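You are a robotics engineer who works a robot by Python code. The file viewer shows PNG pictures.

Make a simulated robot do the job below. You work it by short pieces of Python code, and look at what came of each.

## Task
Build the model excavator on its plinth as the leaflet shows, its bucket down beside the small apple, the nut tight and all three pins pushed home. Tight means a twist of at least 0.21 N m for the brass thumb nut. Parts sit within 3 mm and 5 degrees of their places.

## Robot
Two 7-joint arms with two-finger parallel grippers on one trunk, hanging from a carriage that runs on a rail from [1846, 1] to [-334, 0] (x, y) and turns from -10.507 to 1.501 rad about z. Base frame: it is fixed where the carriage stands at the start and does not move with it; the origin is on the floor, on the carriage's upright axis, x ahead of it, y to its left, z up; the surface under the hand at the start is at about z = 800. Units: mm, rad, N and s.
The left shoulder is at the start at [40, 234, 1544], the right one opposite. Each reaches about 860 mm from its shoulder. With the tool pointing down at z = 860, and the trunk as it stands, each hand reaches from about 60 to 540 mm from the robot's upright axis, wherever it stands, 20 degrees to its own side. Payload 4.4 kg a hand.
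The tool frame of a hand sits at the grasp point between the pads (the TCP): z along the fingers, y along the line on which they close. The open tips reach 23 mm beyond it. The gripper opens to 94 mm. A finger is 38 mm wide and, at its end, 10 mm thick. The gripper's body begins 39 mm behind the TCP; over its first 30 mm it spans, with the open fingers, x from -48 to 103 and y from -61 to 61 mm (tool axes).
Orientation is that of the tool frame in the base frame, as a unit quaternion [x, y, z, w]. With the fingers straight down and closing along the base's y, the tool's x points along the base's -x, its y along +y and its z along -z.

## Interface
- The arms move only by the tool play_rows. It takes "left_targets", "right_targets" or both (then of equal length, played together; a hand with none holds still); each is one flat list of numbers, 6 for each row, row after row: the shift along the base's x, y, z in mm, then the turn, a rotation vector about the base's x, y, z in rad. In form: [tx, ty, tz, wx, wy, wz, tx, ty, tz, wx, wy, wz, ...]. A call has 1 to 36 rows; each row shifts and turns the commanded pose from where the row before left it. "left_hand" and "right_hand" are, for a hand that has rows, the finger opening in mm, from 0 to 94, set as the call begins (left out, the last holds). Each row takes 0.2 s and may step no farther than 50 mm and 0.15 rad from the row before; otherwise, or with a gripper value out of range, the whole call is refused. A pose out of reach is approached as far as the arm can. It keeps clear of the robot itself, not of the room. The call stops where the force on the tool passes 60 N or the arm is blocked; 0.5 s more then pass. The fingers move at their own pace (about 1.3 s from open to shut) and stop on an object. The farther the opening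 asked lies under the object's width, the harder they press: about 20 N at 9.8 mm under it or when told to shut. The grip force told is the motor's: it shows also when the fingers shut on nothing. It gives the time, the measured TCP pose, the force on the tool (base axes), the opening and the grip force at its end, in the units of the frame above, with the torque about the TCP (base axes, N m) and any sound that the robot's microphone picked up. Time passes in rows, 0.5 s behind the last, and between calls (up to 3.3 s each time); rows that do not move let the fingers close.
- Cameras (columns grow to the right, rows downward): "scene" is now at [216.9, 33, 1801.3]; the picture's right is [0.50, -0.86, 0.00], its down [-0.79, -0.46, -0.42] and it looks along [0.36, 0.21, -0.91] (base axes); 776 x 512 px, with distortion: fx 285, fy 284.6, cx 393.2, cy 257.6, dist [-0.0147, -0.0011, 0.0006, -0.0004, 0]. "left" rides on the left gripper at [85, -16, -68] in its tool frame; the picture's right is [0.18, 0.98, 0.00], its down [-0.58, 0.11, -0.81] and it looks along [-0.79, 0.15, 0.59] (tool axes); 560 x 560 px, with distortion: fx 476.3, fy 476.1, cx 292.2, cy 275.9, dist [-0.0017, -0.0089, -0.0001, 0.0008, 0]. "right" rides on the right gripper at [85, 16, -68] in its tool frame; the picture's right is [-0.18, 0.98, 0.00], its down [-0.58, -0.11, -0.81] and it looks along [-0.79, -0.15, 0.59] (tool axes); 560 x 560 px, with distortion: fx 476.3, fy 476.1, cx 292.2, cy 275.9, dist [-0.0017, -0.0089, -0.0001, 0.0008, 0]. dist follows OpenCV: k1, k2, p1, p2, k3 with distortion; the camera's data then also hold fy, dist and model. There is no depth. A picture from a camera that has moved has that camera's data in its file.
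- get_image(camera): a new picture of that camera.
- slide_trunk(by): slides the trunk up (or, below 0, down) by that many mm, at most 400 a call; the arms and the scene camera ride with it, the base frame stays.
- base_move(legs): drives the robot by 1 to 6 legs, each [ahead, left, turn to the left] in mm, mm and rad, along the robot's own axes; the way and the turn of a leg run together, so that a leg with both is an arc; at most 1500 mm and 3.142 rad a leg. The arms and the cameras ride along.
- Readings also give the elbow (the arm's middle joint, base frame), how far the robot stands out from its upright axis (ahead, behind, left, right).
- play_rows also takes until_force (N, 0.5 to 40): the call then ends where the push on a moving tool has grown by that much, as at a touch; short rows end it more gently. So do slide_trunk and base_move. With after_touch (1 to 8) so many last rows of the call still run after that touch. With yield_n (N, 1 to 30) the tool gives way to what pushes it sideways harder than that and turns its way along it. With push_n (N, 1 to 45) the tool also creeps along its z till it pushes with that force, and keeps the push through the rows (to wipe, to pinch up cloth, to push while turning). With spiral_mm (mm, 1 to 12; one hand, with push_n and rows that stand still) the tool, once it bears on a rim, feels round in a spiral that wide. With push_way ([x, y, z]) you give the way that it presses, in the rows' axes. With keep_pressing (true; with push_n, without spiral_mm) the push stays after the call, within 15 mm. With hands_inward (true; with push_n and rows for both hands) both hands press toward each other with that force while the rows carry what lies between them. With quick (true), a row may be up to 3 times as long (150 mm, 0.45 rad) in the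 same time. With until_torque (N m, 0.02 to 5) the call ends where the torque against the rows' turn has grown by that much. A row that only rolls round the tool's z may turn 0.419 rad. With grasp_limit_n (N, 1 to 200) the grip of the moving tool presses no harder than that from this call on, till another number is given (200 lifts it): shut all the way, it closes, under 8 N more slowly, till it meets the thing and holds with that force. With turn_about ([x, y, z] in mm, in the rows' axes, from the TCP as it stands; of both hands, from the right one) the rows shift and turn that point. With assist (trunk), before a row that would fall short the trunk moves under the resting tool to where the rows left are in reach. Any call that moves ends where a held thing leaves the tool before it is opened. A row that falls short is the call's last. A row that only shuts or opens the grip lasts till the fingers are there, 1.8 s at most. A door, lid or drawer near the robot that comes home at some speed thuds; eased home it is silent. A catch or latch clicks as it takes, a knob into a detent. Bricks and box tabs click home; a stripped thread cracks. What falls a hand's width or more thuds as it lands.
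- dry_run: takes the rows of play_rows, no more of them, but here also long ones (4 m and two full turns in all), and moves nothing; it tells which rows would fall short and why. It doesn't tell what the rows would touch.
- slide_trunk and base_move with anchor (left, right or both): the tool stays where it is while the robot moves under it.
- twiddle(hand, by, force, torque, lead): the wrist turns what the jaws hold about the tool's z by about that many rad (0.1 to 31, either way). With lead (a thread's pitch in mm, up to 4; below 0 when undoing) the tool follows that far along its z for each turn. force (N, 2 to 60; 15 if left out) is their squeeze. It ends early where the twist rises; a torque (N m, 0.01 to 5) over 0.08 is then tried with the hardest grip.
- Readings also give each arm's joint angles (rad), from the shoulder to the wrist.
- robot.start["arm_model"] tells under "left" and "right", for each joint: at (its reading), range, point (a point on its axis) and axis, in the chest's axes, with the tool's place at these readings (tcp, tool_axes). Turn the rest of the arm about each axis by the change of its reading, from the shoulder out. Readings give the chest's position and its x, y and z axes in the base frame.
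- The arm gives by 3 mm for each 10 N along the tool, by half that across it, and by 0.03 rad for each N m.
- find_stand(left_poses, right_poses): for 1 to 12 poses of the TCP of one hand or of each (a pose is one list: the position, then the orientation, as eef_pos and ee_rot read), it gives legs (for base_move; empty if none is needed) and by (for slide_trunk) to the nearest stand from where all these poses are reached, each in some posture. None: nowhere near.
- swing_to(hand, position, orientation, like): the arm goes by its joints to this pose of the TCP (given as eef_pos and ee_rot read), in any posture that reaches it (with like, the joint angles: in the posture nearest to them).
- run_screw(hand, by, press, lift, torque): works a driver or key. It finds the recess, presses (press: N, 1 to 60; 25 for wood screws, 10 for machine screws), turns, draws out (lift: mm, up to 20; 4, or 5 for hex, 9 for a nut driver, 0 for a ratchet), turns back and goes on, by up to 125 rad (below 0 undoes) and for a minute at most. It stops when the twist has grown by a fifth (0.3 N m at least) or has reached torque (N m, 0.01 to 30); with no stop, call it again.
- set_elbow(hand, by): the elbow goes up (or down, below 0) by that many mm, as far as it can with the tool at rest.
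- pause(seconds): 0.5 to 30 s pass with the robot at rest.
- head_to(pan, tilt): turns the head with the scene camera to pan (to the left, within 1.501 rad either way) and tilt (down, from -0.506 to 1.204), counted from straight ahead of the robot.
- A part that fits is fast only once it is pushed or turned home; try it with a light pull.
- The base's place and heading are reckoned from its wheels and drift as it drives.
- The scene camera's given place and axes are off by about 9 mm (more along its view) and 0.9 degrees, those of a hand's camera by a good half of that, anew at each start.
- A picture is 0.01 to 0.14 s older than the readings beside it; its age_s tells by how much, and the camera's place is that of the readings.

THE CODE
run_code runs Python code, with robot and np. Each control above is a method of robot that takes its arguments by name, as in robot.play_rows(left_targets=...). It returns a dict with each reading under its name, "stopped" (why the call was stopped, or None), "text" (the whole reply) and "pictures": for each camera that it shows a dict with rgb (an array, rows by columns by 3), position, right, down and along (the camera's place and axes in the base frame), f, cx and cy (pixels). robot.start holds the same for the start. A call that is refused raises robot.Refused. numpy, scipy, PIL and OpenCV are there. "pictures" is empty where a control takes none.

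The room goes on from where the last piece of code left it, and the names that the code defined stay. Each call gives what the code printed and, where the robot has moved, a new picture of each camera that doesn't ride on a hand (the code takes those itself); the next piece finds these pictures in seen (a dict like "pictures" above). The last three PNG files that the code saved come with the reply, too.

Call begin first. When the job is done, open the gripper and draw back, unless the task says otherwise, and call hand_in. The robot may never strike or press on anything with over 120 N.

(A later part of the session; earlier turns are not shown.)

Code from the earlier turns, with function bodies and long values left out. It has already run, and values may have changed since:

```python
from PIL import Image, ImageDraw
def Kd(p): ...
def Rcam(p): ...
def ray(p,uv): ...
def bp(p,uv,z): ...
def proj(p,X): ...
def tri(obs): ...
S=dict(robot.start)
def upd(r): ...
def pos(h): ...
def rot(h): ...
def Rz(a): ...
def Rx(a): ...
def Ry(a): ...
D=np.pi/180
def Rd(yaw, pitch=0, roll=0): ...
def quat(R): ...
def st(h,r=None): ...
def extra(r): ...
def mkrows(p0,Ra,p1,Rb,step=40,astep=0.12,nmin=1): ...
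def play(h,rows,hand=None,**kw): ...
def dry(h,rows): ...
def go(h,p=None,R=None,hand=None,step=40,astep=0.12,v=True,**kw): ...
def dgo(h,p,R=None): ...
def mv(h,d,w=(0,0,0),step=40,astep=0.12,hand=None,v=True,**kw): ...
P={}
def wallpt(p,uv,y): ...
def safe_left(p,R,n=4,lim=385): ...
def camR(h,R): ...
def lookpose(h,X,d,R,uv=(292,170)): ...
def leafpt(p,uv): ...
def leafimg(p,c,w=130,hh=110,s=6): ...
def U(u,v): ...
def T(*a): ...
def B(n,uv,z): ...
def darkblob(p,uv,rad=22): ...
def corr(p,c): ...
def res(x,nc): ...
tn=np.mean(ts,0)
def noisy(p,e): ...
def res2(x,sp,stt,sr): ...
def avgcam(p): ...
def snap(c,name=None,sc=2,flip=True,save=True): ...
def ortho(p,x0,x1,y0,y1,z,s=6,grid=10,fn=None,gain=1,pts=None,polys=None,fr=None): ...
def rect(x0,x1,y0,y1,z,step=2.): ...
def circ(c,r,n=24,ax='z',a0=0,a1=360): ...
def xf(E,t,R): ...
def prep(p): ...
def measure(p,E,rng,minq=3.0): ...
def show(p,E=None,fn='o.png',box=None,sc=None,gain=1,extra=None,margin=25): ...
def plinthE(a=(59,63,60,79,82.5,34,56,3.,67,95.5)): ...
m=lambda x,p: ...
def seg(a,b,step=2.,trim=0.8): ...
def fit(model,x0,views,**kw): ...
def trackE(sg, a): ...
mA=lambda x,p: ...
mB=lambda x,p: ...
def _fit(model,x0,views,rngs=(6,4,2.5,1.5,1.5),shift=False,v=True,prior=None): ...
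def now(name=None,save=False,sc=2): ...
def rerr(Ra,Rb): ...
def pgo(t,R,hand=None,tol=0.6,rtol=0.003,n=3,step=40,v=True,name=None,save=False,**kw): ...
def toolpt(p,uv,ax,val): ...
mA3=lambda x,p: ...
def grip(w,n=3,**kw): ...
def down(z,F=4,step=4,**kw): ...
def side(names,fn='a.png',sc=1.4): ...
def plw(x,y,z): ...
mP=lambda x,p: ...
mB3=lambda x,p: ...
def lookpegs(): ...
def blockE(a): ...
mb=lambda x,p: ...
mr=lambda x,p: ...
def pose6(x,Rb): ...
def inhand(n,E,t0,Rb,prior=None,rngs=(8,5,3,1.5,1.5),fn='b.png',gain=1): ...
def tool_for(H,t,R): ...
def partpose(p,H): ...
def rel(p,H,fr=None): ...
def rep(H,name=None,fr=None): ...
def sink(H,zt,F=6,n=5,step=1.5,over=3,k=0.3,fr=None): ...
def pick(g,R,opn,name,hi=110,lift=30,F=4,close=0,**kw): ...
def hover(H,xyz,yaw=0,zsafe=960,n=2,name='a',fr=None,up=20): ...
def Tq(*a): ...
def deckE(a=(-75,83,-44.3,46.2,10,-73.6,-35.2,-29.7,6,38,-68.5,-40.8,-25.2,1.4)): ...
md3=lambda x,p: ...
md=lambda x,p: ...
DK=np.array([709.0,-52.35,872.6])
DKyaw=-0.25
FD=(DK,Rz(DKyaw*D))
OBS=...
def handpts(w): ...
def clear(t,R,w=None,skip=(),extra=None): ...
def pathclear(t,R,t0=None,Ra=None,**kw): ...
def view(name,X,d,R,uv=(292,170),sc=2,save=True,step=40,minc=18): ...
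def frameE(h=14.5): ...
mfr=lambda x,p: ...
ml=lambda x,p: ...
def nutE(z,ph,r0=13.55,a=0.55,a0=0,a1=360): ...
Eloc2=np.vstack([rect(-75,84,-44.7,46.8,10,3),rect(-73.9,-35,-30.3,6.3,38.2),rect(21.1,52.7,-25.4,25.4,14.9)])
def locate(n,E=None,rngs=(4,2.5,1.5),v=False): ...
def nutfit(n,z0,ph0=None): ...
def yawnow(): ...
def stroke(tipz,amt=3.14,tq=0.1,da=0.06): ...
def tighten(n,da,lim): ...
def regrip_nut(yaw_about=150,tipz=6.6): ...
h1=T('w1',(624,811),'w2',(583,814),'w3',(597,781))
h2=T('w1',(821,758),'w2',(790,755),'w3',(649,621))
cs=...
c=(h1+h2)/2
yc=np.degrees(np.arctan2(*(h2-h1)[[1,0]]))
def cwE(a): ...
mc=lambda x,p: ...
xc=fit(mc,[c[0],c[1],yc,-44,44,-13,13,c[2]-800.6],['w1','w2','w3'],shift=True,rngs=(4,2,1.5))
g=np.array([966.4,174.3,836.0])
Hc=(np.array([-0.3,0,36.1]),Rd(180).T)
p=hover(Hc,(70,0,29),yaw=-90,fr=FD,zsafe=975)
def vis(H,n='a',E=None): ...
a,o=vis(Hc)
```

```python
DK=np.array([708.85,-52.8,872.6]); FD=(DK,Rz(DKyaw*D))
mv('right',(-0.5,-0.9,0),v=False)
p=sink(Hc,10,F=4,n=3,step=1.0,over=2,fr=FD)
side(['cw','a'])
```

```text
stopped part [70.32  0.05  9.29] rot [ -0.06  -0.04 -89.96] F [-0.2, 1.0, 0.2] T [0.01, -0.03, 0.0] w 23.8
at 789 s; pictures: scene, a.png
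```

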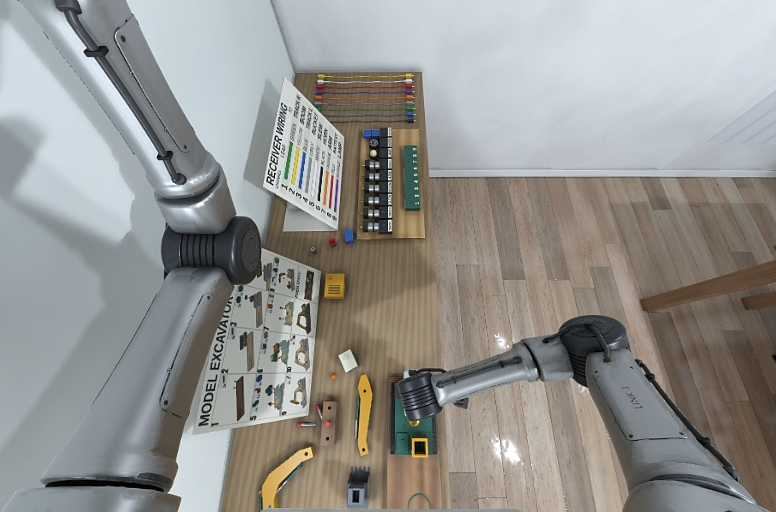

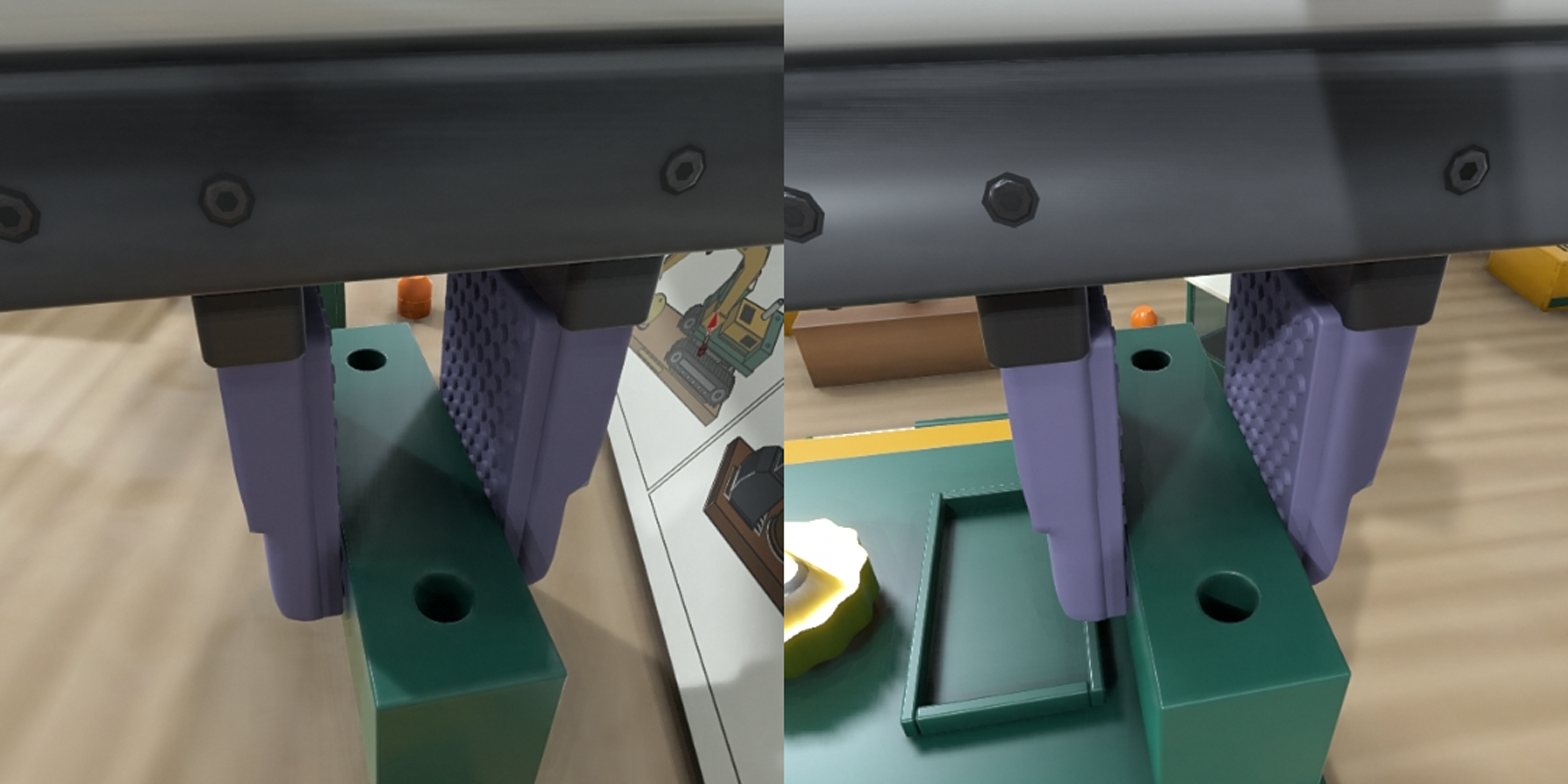

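```python
grip(34)
mv('right',(0,0,30),step=5,v=False); mv('right',(0,0,60),v=False); grip(94,1)
OBS['deck']=(632,795,-99,-4,914)
view('e1',DK+[0,0,10],250,Rd(100,-10),save=False)
view('e2',DK+[0,0,10],250,Rd(10,-30),save=False)
x=fit(lambda x,p: xf(Eloc2,x[:3],Rz(x[3]*D)),np.r_[DK,DKyaw],['e1','e2','m2'],shift=True,rngs=(3,2,1.5))
go('right',(850,0,1070),Rd(90),v=False)
r=upd(robot.base_move(legs=[[270,0,0]])); r=upd(robot.slide_trunk(by=-90)); st('right',r)
view('b1',(1215,195,815),250,Rd(95,-5))
view('b2',(1215,195,815),240,Rd(95,-25))
view('b3',(1215,195,815),250,Rd(30,-10))
```

```text
right t 790.3 pos [779.3 -53.  918.3] yaw 89.6 z [-0.001 -0.001 -1.   ] F [0.5, -0.2, 0.4] T [0.01, 0.0, 0.05] w 33.6 gf 0.0 stop None
    j [0.714, 0.41, -1.96, 1.995, 0.524, -1.375, 0.293] elb [850.7, -361.0, 1169.9] out [637.0, 94.0, 306.0, 429.0] base [593.0, 0.5, -0.013] chest z 1447.5
   >> right joints allow a turn about the tool's z of: [4.189, -3.84]
right t 794.0 pos [ 780.6  -54.1 1007.9] yaw 89.6 z [ 0.  0. -1.] F [-0.3, 0.0, -0.9] T [0.04, 0.03, 0.01] w 93.7 gf 0.0 stop None
    j [0.792, 0.433, -1.883, 2.25, 0.627, -1.581, 0.354] elb [872.8, -366.5, 1192.2] out [637.0, 94.0, 306.0, 435.0] base [593.0, 0.5, -0.013] chest z 1447.5
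   >> right joints allow a turn about the tool's z of: [4.189, -4.014]
e1 [ 701.398 -107.469 1014.17 ] (np.float64(71.4), 'deck')
e2 [ 700.956  -39.922 1025.338] (np.float64(72.8), 'deck')
fit [708.971 -52.449 872.352  -0.866] n 794 inl 0.84 med 0.26 ('shifts', [[-0.29, 0.07, -0.1], [-0.16, -0.6, -0.33], [0.45, 0.53, 0.42]])
right t 806.1 pos [1126.1    1.4  978.6] yaw 90.0 z [ 0.007  0.001 -1.   ] F [0.4, 1.3, -0.7] T [0.01, 0.01, -0.02] w 93.7 gf 0.0 stop None
    j [1.061, 0.274, -1.831, 2.161, 0.939, -1.543, 0.384] elb [1224.1, -308.6, 1167.1] out [638.0, 94.0, 306.0, 379.0] base [870.2, 2.0, -0.008] chest z 1357.0
b1 [1206.23   127.798  941.243] too close (np.float64(0.0), 'leaf2')
b2 [1203.103  177.576  946.712] too close (np.float64(0.0), 'leaf2')
b3 [1160.135  180.175  946.53 ] too close (np.float64(6.6), 'leaf2')
at 806 s; pictures: scene
```

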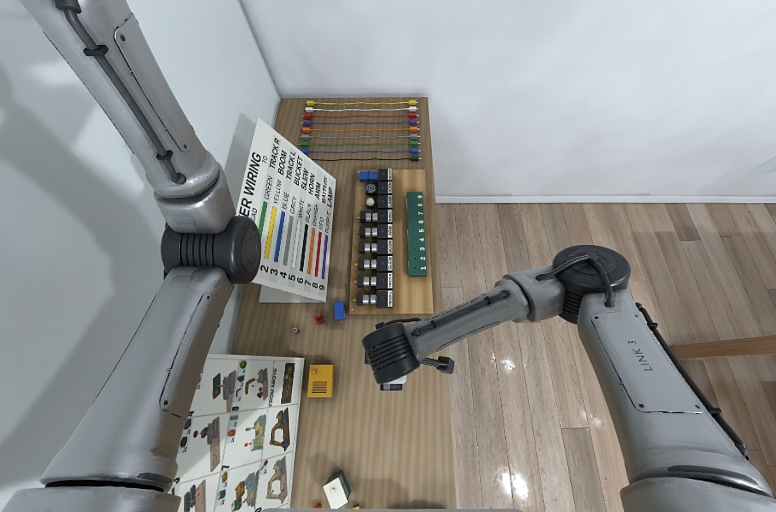

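```python
DK=np.array([708.95,-52.55,872.5]); DKyaw=-0.87; FD=(DK,Rz(DKyaw*D))
p=seen['scene']; print(bp(p,(324,302),800.6),bp(p,(336,181),800.6),bp(p,(260,302),800.6),bp(p,(304,358),800.6),bp(p,(339,311),825),bp(p,(320,318),815),bp(p,(295,329),830))
view('b0',(1240,195,815),300,Rd(30,5))
```

```text
[1266.277  195.817  800.6  ] [1683.677  188.049  800.6  ] [1267.73   380.558  800.6  ] [1114.169  237.81   800.6  ] [1235.406  146.529  825.   ] [1218.298  199.895  815.   ] [1187.038  260.804  830.   ]
b0 [1123.167  151.938  963.733] (np.float64(80.6), 'leaf2')
at 809 s; pictures: scene, b0.png
```

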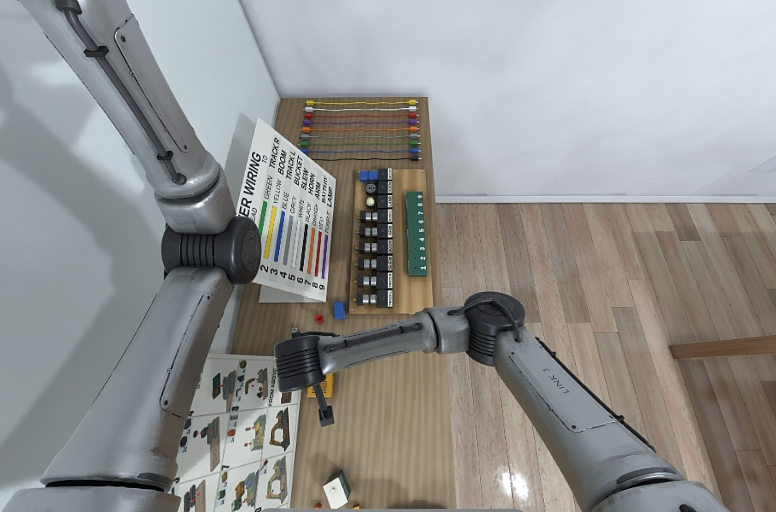

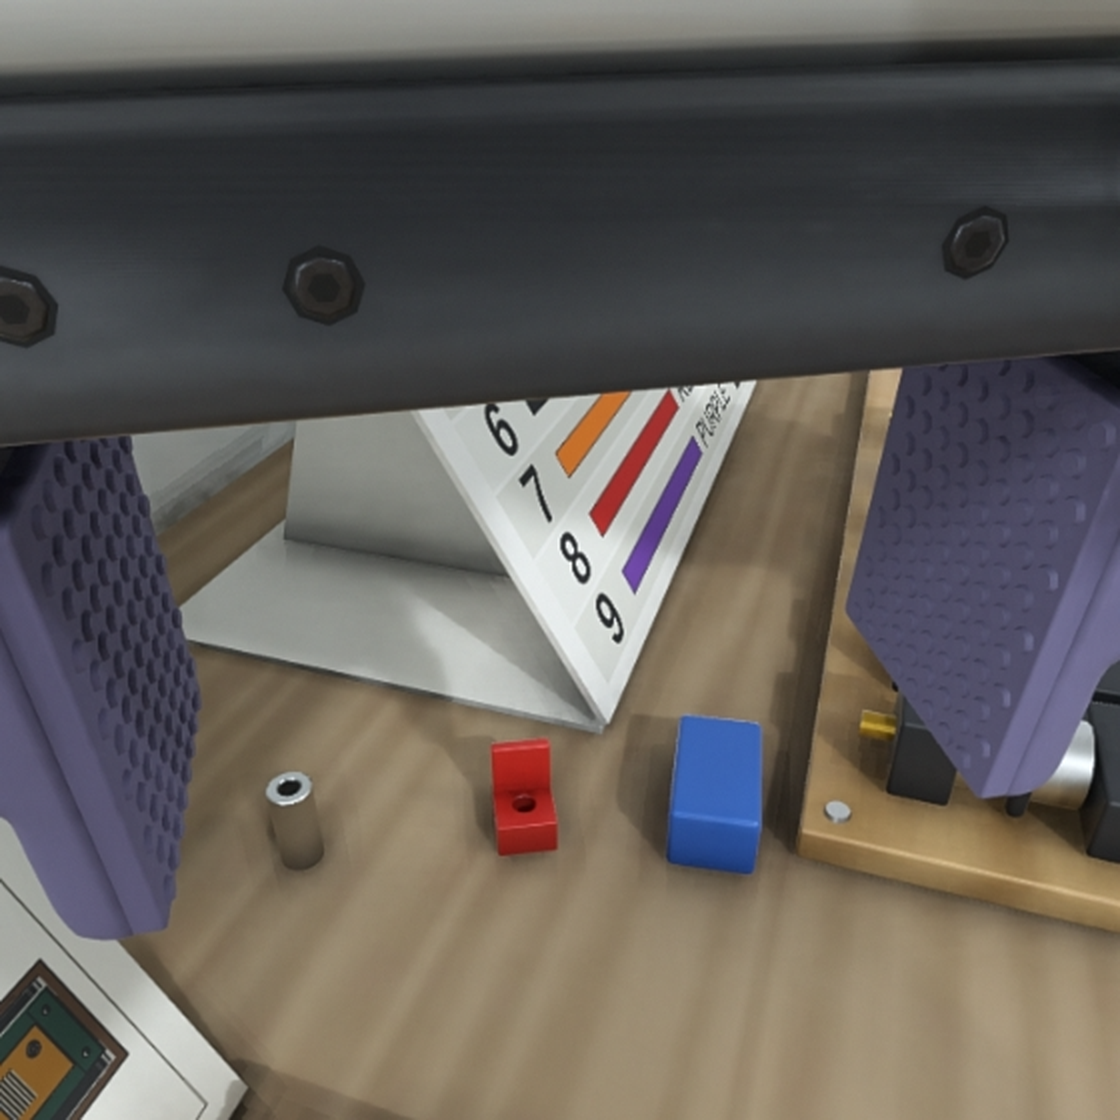

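```python
c0=B('b0',(604,730),800.6); B('b0',(190,641),800.6); B('b0',(752,385),800.6); c1=B('b0',(247,1087),803); B('b0',(799,853),800.6)
pb=P['b0']; v=ray(pb,U(413,411))[0]; o=pb['position']; X=o+v*(c0[0]-o[0])/v[0]; print(X,(X[1]-c0[1])/(X[2]-c0[2]))
del OBS['leaf2']
LEAF=[(712,1134,234,0.46),(c0[0]-2,1700,c0[1]-2,0.46)]
def clear(t,R,w=None,skip=(),extra=None):
    X=handpts(S['right_grip_width'] if w is None else w)
    if extra is not None: X=np.vstack([X,extra])
    X=X@R.T+t; best=(1e9,None)
    for k,b in OBS.items():
        if k in skip: continue
        z0=b[5] if len(b)>5 else -1e4
        d=np.linalg.norm(np.c_[np.maximum(0,np.maximum(b[0]-X[:,0],X[:,0]-b[1])),np.maximum(0,np.maximum(b[2]-X[:,1],X[:,1]-b[3])),np.maximum(0,np.maximum(X[:,2]-b[4],z0-X[:,2]))],axis=1).min()
        if d<best[0]: best=(float(round(d,1)),k)
    for i,(x0,x1,y0,sl) in enumerate(LEAF):
        up=np.array([0,sl,np.sqrt(1-sl*sl)]); Y=X-[0,y0,803]
        s=Y@np.array([0,-up[2],sl]); u=Y@up
        d=np.linalg.norm(np.c_[np.maximum(0,s),np.maximum(0,u-325),np.maximum(0,np.maximum(x0-X[:,0],X[:,0]-x1))],axis=1).min()
        if d<best[0] and 'leaf' not in skip: best=(float(round(d,1)),'leaf%d'%(i+1))
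    d=445-X[:,1].max()
    if d<best[0]: best=(float(round(d,1)),'wall')
    return best
view('b1',(1215,195,815),240,Rd(95,-5))
view('b2',(1215,195,815),240,Rd(70,-22))
```

```text
[1284.739  190.214  800.6  ]
[1284.947  365.006  800.6  ]
[1638.055  190.149  800.6  ]
[1132.925  235.604  803.   ]
[1249.353  119.109  800.6  ]
[1284.739  253.901  913.456] 0.5643198275063586
b1 [1206.139  132.186  934.035] (51.8, 'recv')
b2 [1193.979  178.524  945.757] (50.3, 'leaf2')
at 814 s; pictures: scene, b1.png, b2.png
```

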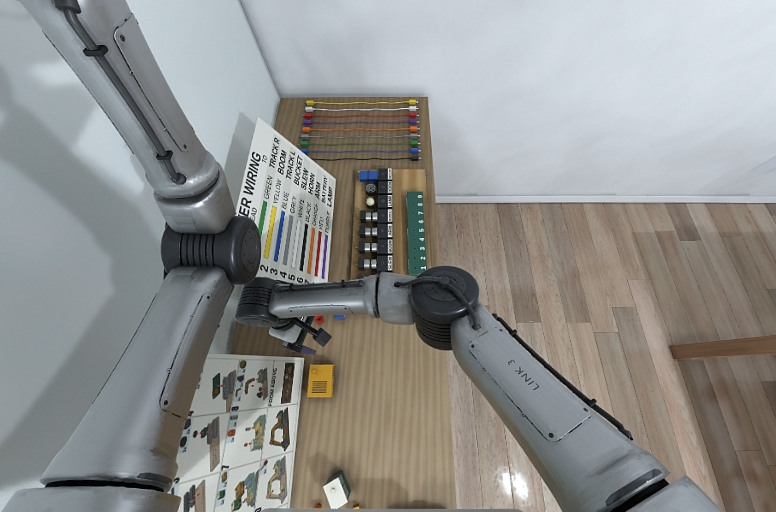

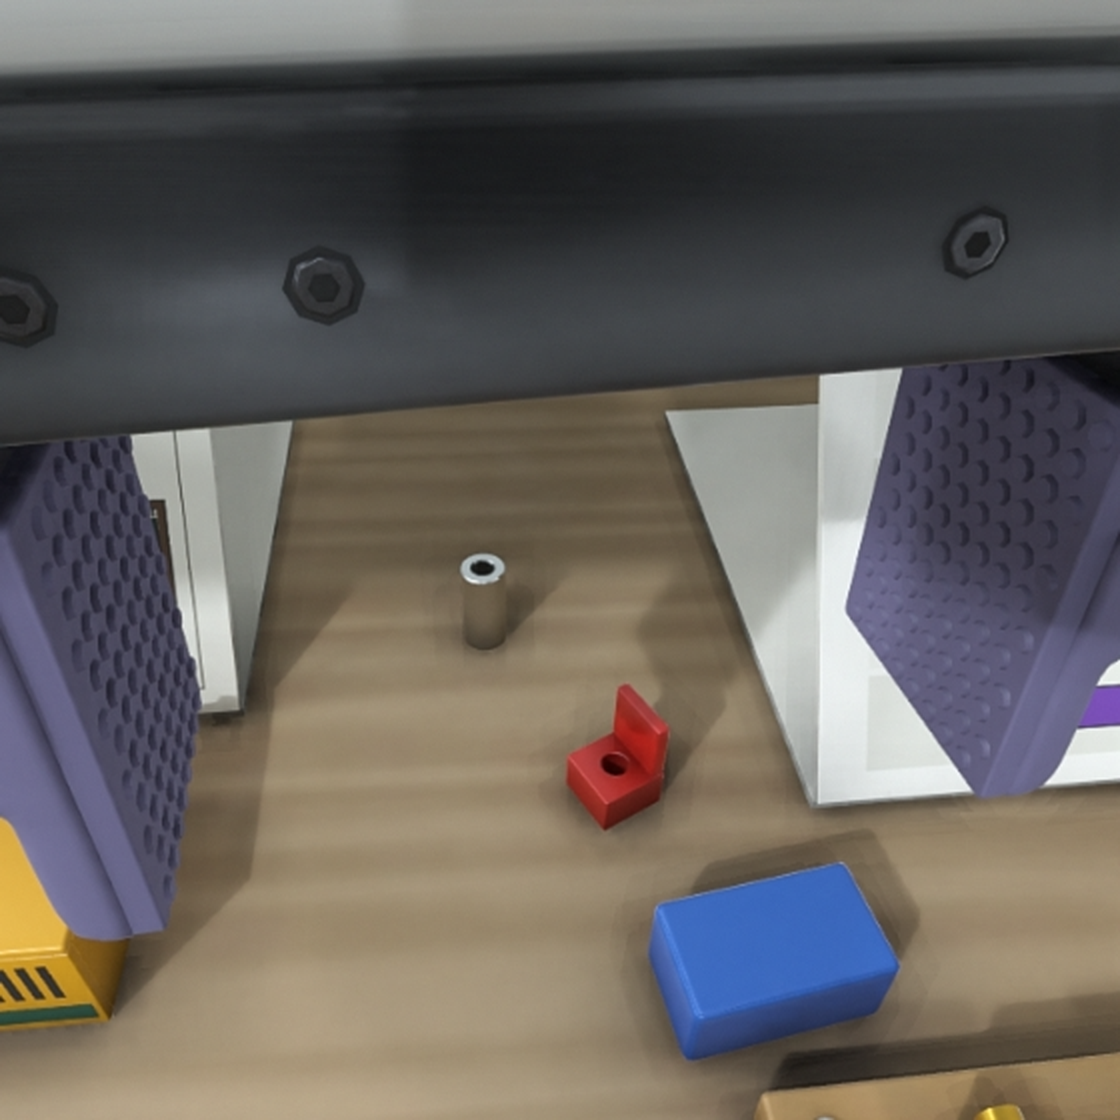

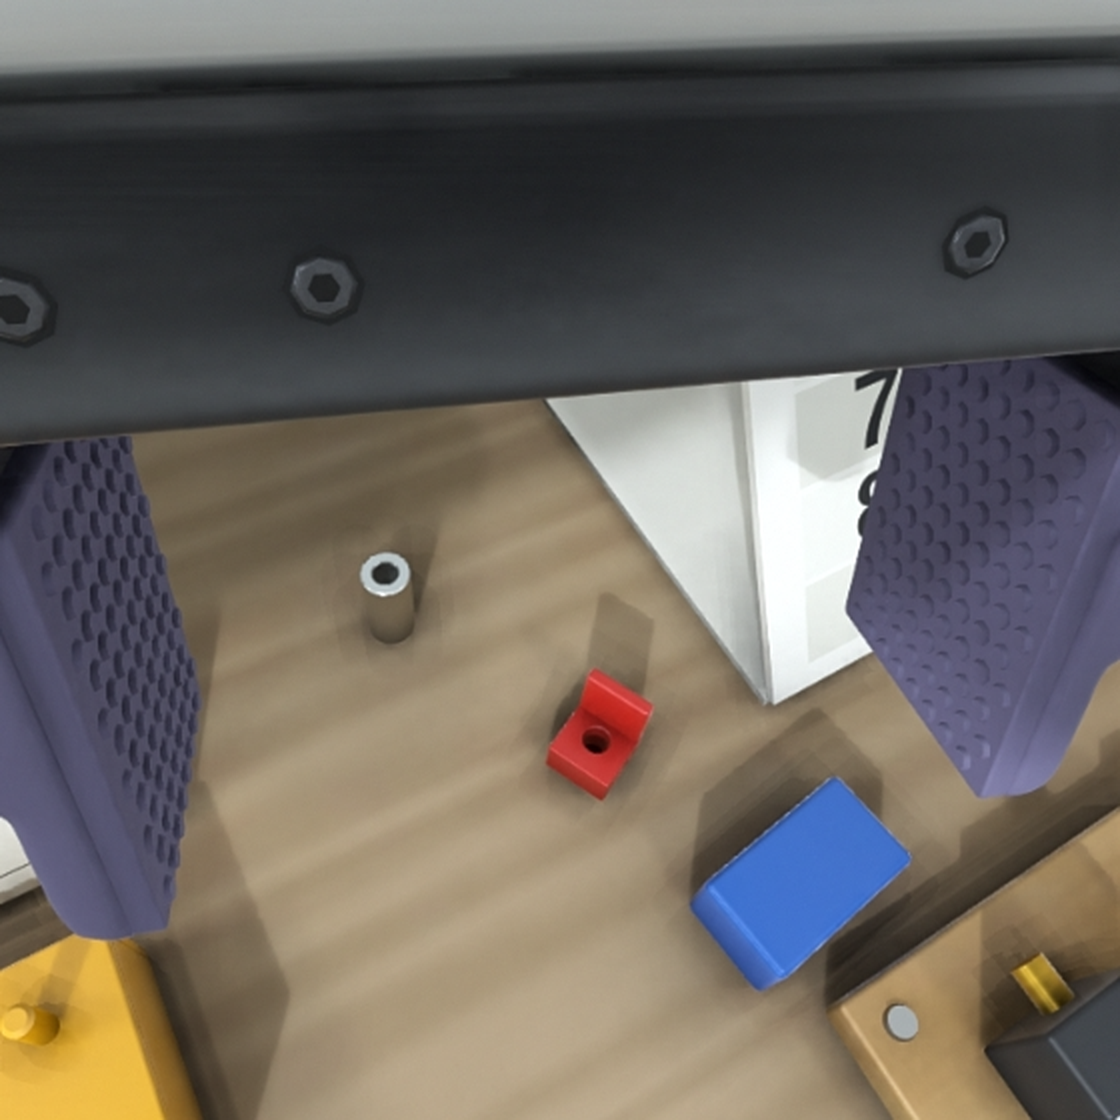

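```python
import itertools
def boxE(lo,hi,cam,sil=False,step=2.,trim=1.5):
    lo=np.array(lo,float);hi=np.array(hi,float); out=[]
    for ax in range(3):
        a,b=[k for k in range(3) if k!=ax]
        for sa,sb in itertools.product((0,1),(0,1)):
            va=cam[a]>hi[a] if sa else cam[a]<lo[a]; vb=cam[b]>hi[b] if sb else cam[b]<lo[b]
            if (va!=vb) or (va and vb and not sil):
                p0=lo.copy(); p0[a]=hi[a] if sa else lo[a]; p0[b]=hi[b] if sb else lo[b]; p1=p0.copy(); p1[ax]=hi[ax]
                out.append(seg(p0,p1,step,trim))
    return np.vstack(out)
def camin(p,t,R): return R.T@(p['position']-np.array(t))
q=[T('b0',(681,717),'b1',(843,863),'b2',(835,777)),T('b0',(761,722),'b1',(899,965),'b2',(911,858)),T('b0',(760,822),'b1',(694,1019),'b2',(782,978)),T('b0',(672,815),'b1',(656,903),'b2',(705,885))]
c=np.mean(q,0); d=q[0]+q[1]-q[2]-q[3]; y0=np.degrees(np.arctan2(d[1],d[0])); t0=np.r_[c[:2],800.6]; R_0=Rz(y0*D)
mt=lambda x,p: xf(boxE((-x[3],-x[4],0),(x[3],x[4],x[5]),camin(p,t0,R_0),True),np.r_[x[:2],800.6],Rz(x[2]*D))
xt=fit(mt,[c[0],c[1],y0,22,13,22],['b0','b1','b2'],shift=True,rngs=(5,3,1.5,1.5))
ims=[show(n,mt(xt,P[n]),None,sc=4,margin=15) for n in('b0','b1','b2')]
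def hcat(ims,fn='a.png'):
    h=max(i.shape[0] for i in ims); Image.fromarray(np.hstack([np.pad(i,((0,h-i.shape[0]),(0,4),(0,0))) for i in ims])).save(fn)
hcat(ims)
hs=T('b0',(524,803),'b1',(614,763),'b2',(596,740)); EXH=T('b0',(289,787),'b1',(483,568),'b2',(385,573))
hcat([show(n,np.array([hs-[0,0,1]]),None,sc=7,margin=38,gain=1.3) for n in('b0','b1','b2')],'b.png')
```

```text
[1274.766  162.139  822.1  ] [0.4, 0.8, 0.9]
[1277.211  137.373  824.379] [0.9, 0.9, 1.9]
[1234.045  131.306  824.48 ] [0.9, 1.7, 1.7]
[1231.165  155.965  822.957] [1.1, 0.9, 1.2]
fit [1255.497  147.452    8.187   22.135   12.82    20.675] n 258 inl 0.65 med 0.40 ('shifts', [[-0.43, 0.36, -0.42], [0.19, -0.33, 0.09], [0.24, -0.04, -0.04]])
[1229.937  200.219  814.414] [0.3, 0.3, 0.6]
[1200.472  261.021  829.84 ] [0.3, 0.4, 0.6]
at 814 s; pictures: a.png, b.png
```

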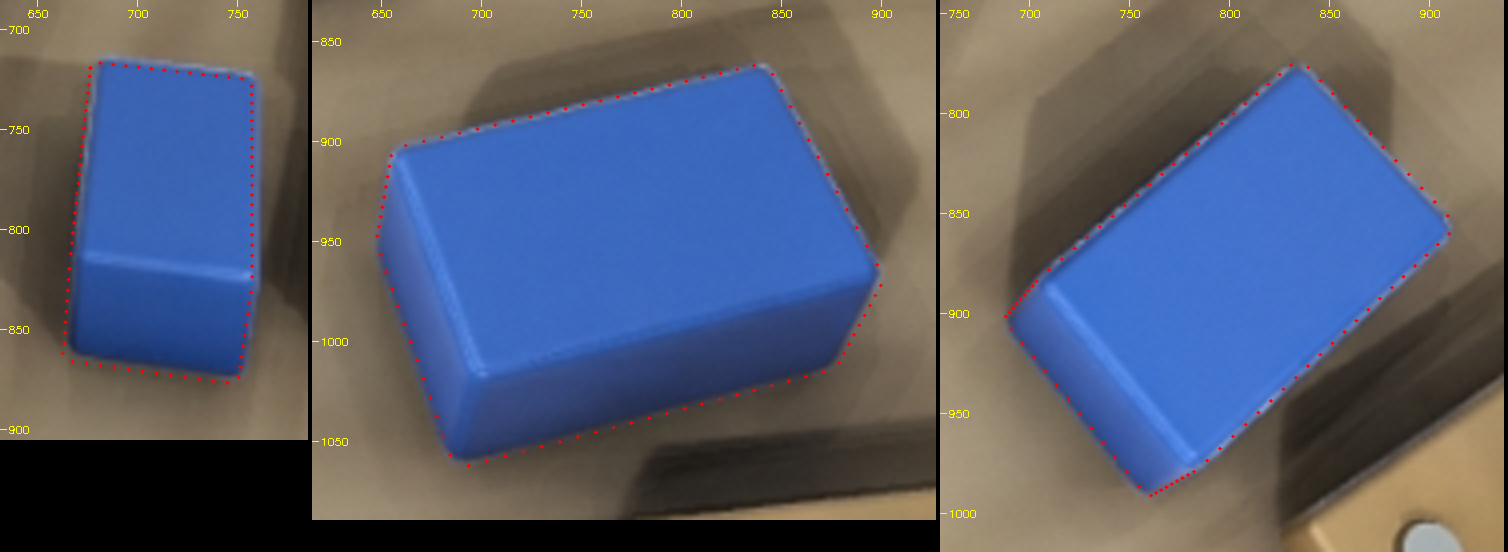

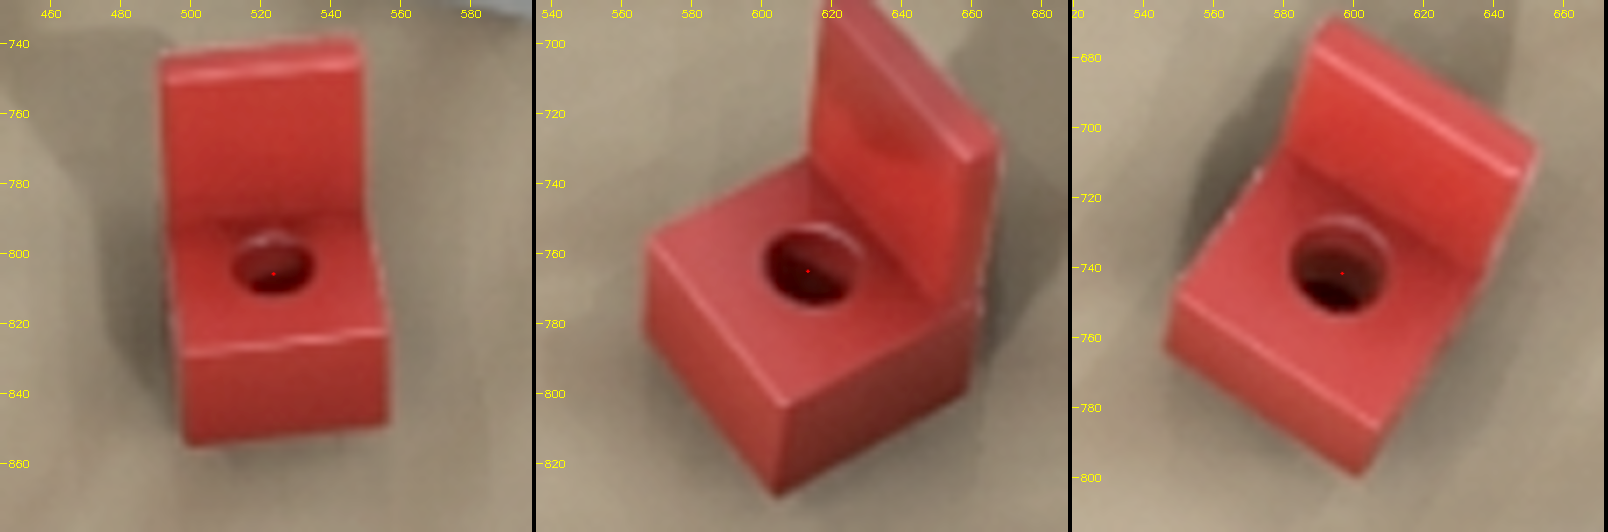

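```python
print(T('b0',(897,728) ,'b2',(988,1048)))
OBS['recv']=(1249,1800,-130,120,817); OBS['motors']=(1265,1800,-130,100,852)
OBS['seat']=(1215,1246,186,216,836); OBS['exh']=(1193,1208,253,269,831); OBS['bat']=(1230,1280,130,165,824)
R=Rd(98.2); g=np.array([1255.3,147.3,830.8])+R@[3,0,0]
print(clear(g,R,54,skip=('bat','table')),pathclear(g+[0,0,90],R,w=54))
p=pick(g,R,54,'bat',hi=90,lift=30)
if p:
    E=boxE((-22.1,-12.8,0),(22.1,12.8,22),Rd(90)@(tn-np.array([-3,0,30])),False,trim=3)
    Ht=inhand('bat',E,[-3,0,30.2],Rd(90).T,prior=[.01,.3,1,1,1,1])
```

```text
[1250.234  102.184  853.95 ] [4.1, 6.9]
[1250.234  102.184  853.95 ]
(9.4, 'recv') (50.2, 'leaf2')
  err [-1.47  0.41 -0.31] [-3.  -2.6 -3.5] mrad
  err [-0.5  -0.11  0.45] [-3.7 -0.7 -5.5] mrad
  err [1.19 0.71 1.6 ] [6.5 0.  6.9] mrad
  err [-1.92  1.88  0.25] [-3.9 -1.5 -5.6] mrad
right t 827.7 pos [1258.4  142.3  830.3] yaw 98.4 z [-0.     0.003 -1.   ] F [-0.3, 0.6, -0.5] T [-0.03, 0.02, -0.02] w 44.4 gf 19.8 stop None
    j [0.908, -0.157, -1.808, 1.093, 1.009, -1.199, -0.288] elb [1189.8, -148.6, 1126.8] out [637.0, 94.0, 306.0, 300.0] base [870.2, 2.0, -0.008] chest z 1356.4
   >> right joints allow a turn about the tool's z of: [3.665, -2.793]
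at grip [ 1.812 -1.879 -0.296]
F [0.1, -0.8, -0.8] [-0.01, 0.0, -0.01] w 44.4
fit [-8.453 -2.753 34.252 -0.064 -0.529  0.021] n 78 inl 0.65 med 0.41
at 831 s; pictures: scene, b.png
```

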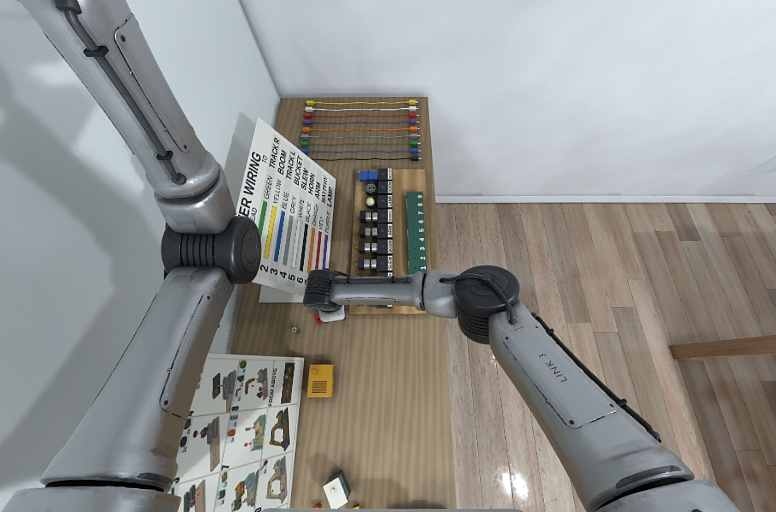

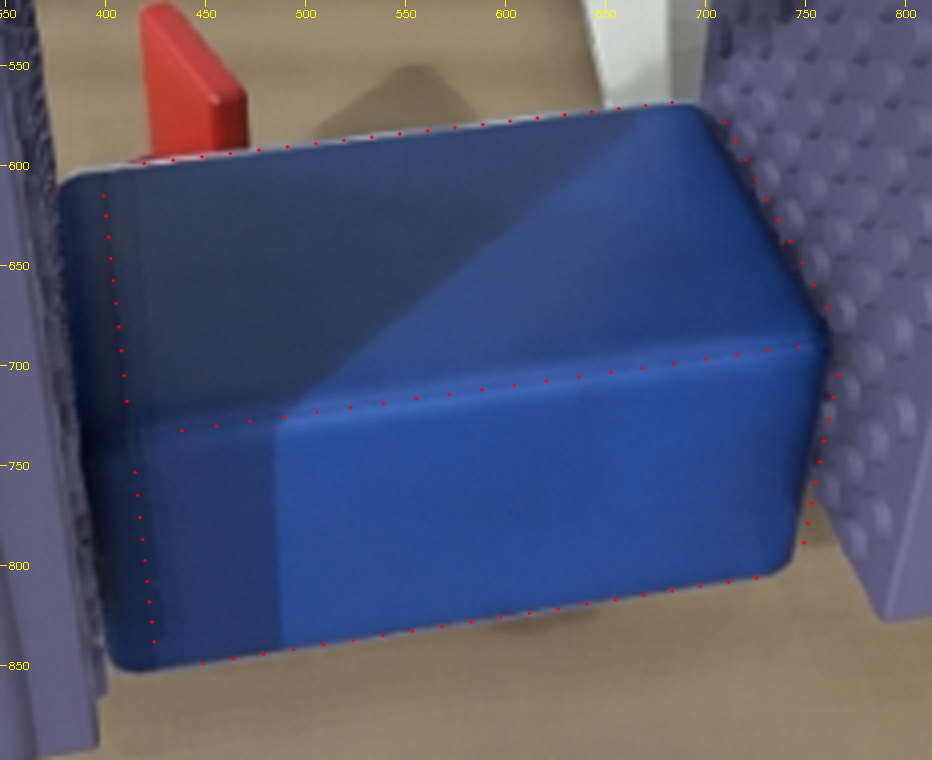

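```python
def inhand_x(n,mk,x0,z,Rb,fn='b.png',rngs=(8,4,2,1.5)):
    mm=lambda x,p: xf(mk(x),p['tp']+p['tR']@[x[0],0,z],p['tR']@Rb)
    x=fit(mm,x0,[n],rngs=rngs); show(n,mm(x,P[n]),fn); return x
x=inhand_x('bat',lambda x:np.vstack([seg((-18,x[1],22),(18,x[1],22)),seg((-18,-x[1],0),(18,-x[1],0))]),[-5,12.3],29.9,Rd(90).T)
Ht=(np.array([x[0],0,29.9]),Rd(90).T); del OBS['bat']
go('right',(1240,100,900),step=20,v=False)
go('right',(1150,0,930),Rd(45),step=25,v=False)
r=upd(robot.slide_trunk(by=90))
r=upd(robot.base_move(legs=[[-275,0,0]])); st('right',r)
p=hover(Ht,(36.9,0,55),yaw=-90,fr=FD,zsafe=990,n=0)
Eloc3=np.vstack([rect(-75,84,-44.7,46.8,10,3),rect(-73.9,-35,-30.3,6.3,38.2),rect(21.1,52.7,-25.4,25.4,14.9),rect(58,82,-43.5,43.5,40),nutE(23,11)])
show('a',xf(Eloc3,DK,FD[1]),'a.png',box=(0,330,1120,1120));
```

```text
fit [-3.8   11.505] n 36 inl 1.00 med 0.09 
right t 838.1 pos [ 873.3   -1.3 1020.7] yaw 44.8 z [ 0.002  0.005 -1.   ] F [-0.4, -1.0, -0.3] T [0.05, 0.0, 0.03] w 44.4 gf 19.8 stop None
    j [0.846, 0.325, -1.679, 2.016, 0.803, -1.576, 0.935] elb [900.7, -331.5, 1198.6] out [637.0, 94.0, 306.0, 384.0] base [593.2, 1.4, -0.012] chest z 1445.4
  err [ 1.03  0.14 -0.94] [ 0.7 -0.1  5.9] mrad
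at 844 s; pictures: scene, b.png, a.png
```

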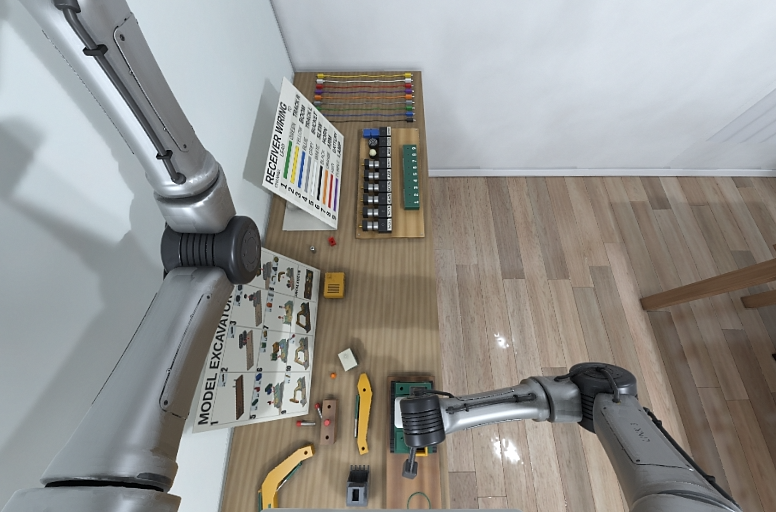

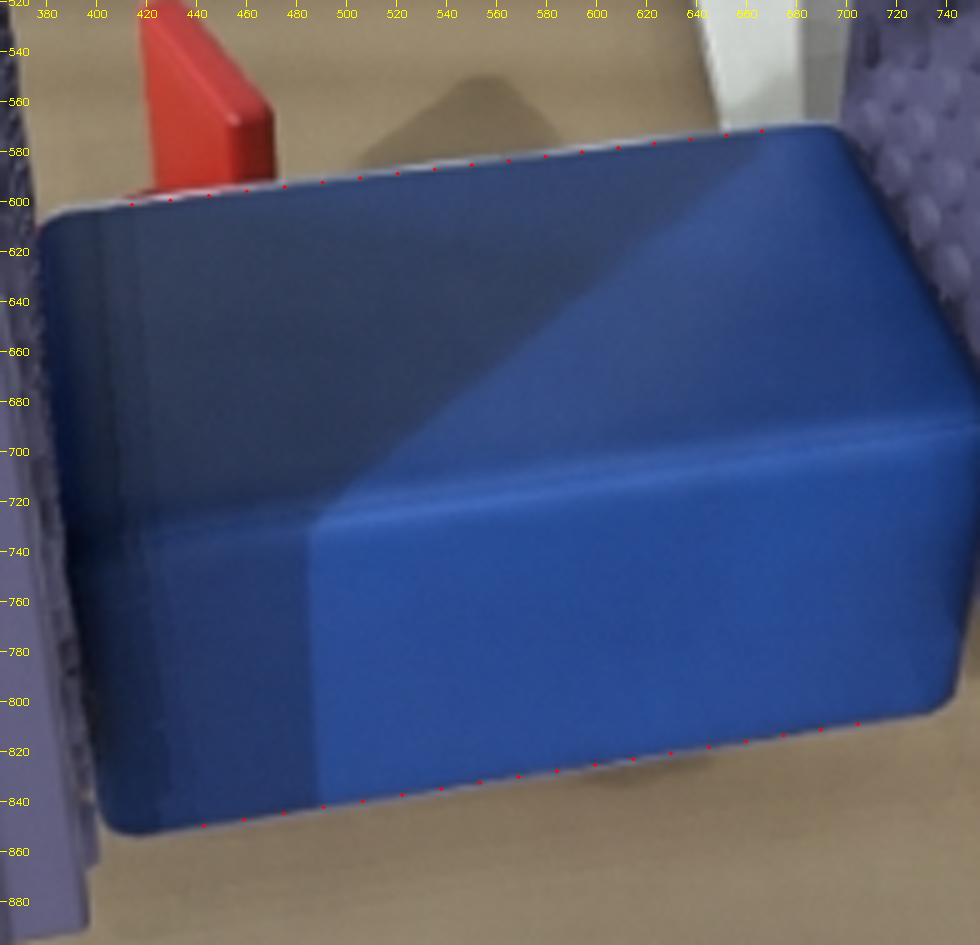

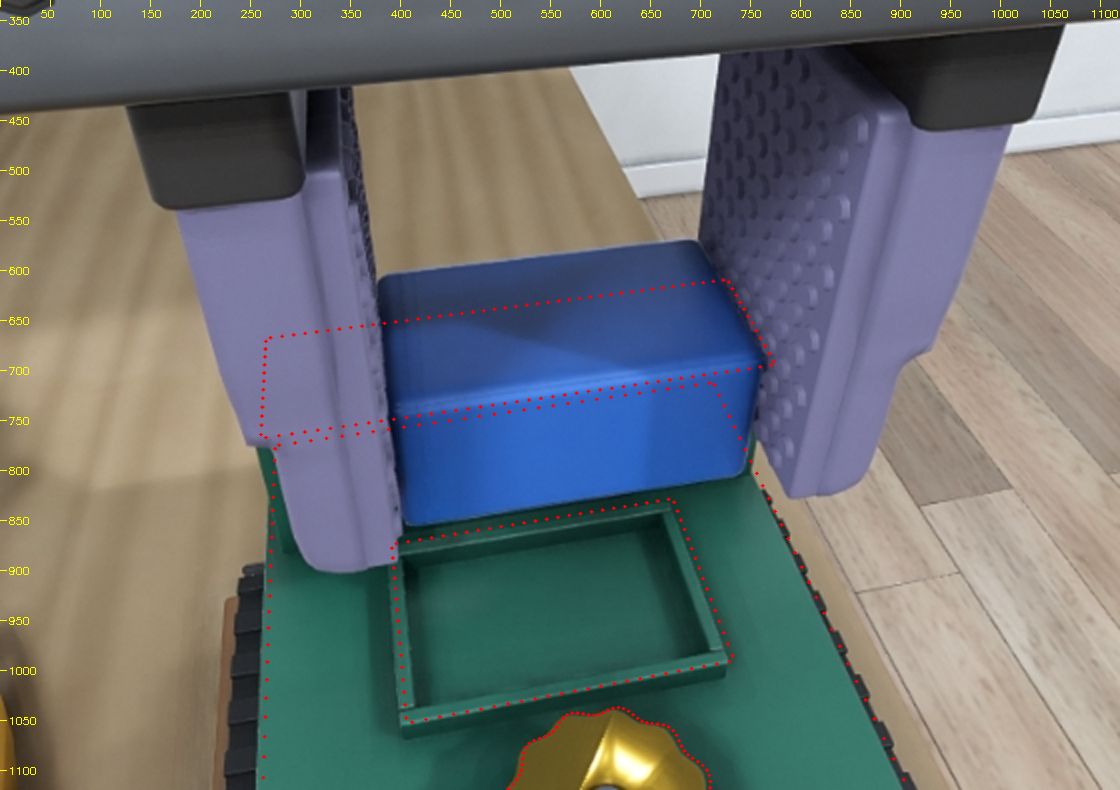

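```python
Efr=np.vstack([seg((-70,-44.7,10),(50,-44.7,10),3),seg((-70,46.8,10),(50,46.8,10),3),rect(21.1,52.7,-25.4,25.4,14.9),rect(23.4,50.4,-23.1,23.1,14.9),nutE(23,11)])
def reloc(ns,E,rngs=(7,4,2.5,1.5,1.5),search=True,setit=True,fn='a.png'):
    global DK,DKyaw,FD
    mm=lambda x,p: xf(E,x[:3],Rz(x[3]*D)); x0=np.r_[DK,DKyaw]
    if search:
        best=None
        for dx in np.arange(-4,4.1,1):
            for dy in np.arange(-4,4.1,1):
                s=0
                for n in ns:
                    Ew=mm(x0+[dx,dy,0,0],0); M=measure(P[n],Ew,2); s+=np.sum(M[2]*M[3]*np.exp(-0.5*(((proj(P[n],Ew[:,:3])-M[0])*M[1]).sum(1)/1.2)**2))
                if best is None or s>best[0]: best=(s,dx,dy)
        x0=x0+[best[1],best[2],0,0]; rngs=(2.5,1.5,1.5)
    x=fit(mm,x0,ns,rngs=rngs,shift=len(ns)>1,prior=[.1,.1,2,.5])
    if fn: show(ns[-1],mm(x,0),fn,box=(0,330,1120,1120))
    if setit: DK=x[:3].copy(); DKyaw=x[3]; FD=(DK,Rz(DKyaw*D))
    return x
reloc(['a'],Efr)
```

```text
fit [708.48  -51.709 872.798  -0.769] n 224 inl 0.75 med 0.32
at 844 s; pictures: a.png
```

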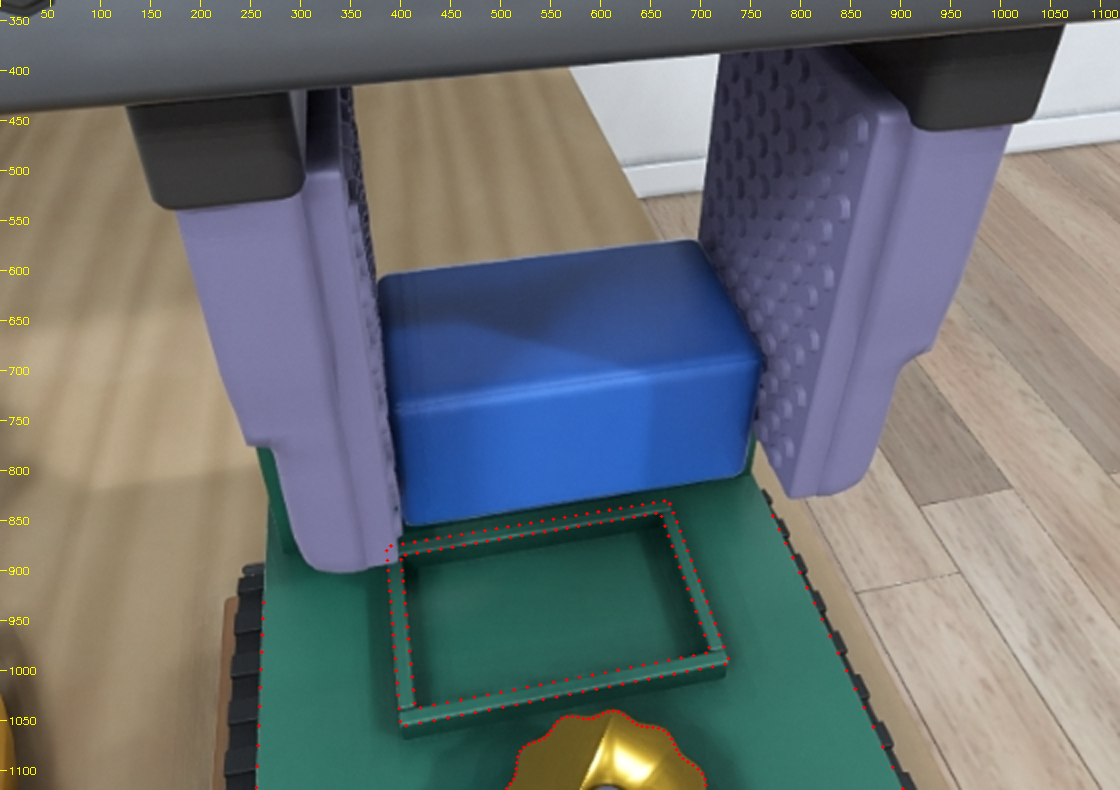

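```python
def servo(H,xyz,yaw,E,n=2,tol=0.45,name='a'):
    t,R=tool_for(H,FD[0]+FD[1]@np.array(xyz,float),FD[1]@Rz(yaw*D))
    r=go('right',t,R,step=4,until_force=4,v=False)
    if r['stopped']: return False
    for i in range(n+1):
        a,o=vis(H,name,E); e=FD[1]@(np.array(xyz)-a)
        if abs(e[:2]).max()<tol or i==n: break
        if mv('right',e*[0.9,0.9,0.7],v=False)['stopped']: return False
    return True
if servo(Ht,(36.9,0,19),-90,Efr):
    show('a',xf(Efr,DK,FD[1]),'b.png',box=(0,330,1120,1120))
    p=sink(Ht,10,F=4,n=2,step=1.0,over=2,fr=FD)
    show('a',None,'a.png',box=(0,330,1120,1120))
```

```text
fit [709.507 -52.784 871.573] n 215 inl 0.63 med 0.38 
by sight [35.98  0.53 20.81] [ -0.03  -0.09 -89.95] cam shift [ 1.03 -1.07 -1.23]
fit [707.916 -51.995 872.94 ] n 167 inl 0.61 med 0.37 
by sight [39.25  0.   18.47] [ -0.02   0.03 -89.97] cam shift [-0.56 -0.29  0.14]
fit [707.916 -51.438 873.292] n 145 inl 0.62 med 0.28 
by sight [37.22  0.05 18.29] [ -0.05  -0.03 -89.92] cam shift [-0.56  0.27  0.49]
stopped part [36.18 -2.09 14.44] rot [ -0.08   0.02 -89.93] F [0.2, -0.1, 0.5] T [0.02, 0.02, 0.0] w 44.4
stopped part [35.83  0.02 15.18] rot [  0.05  -0.03 -89.93] F [0.4, 0.5, 0.3] T [0.01, -0.01, 0.0] w 44.4
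at 854 s; pictures: scene, b.png, a.png
```

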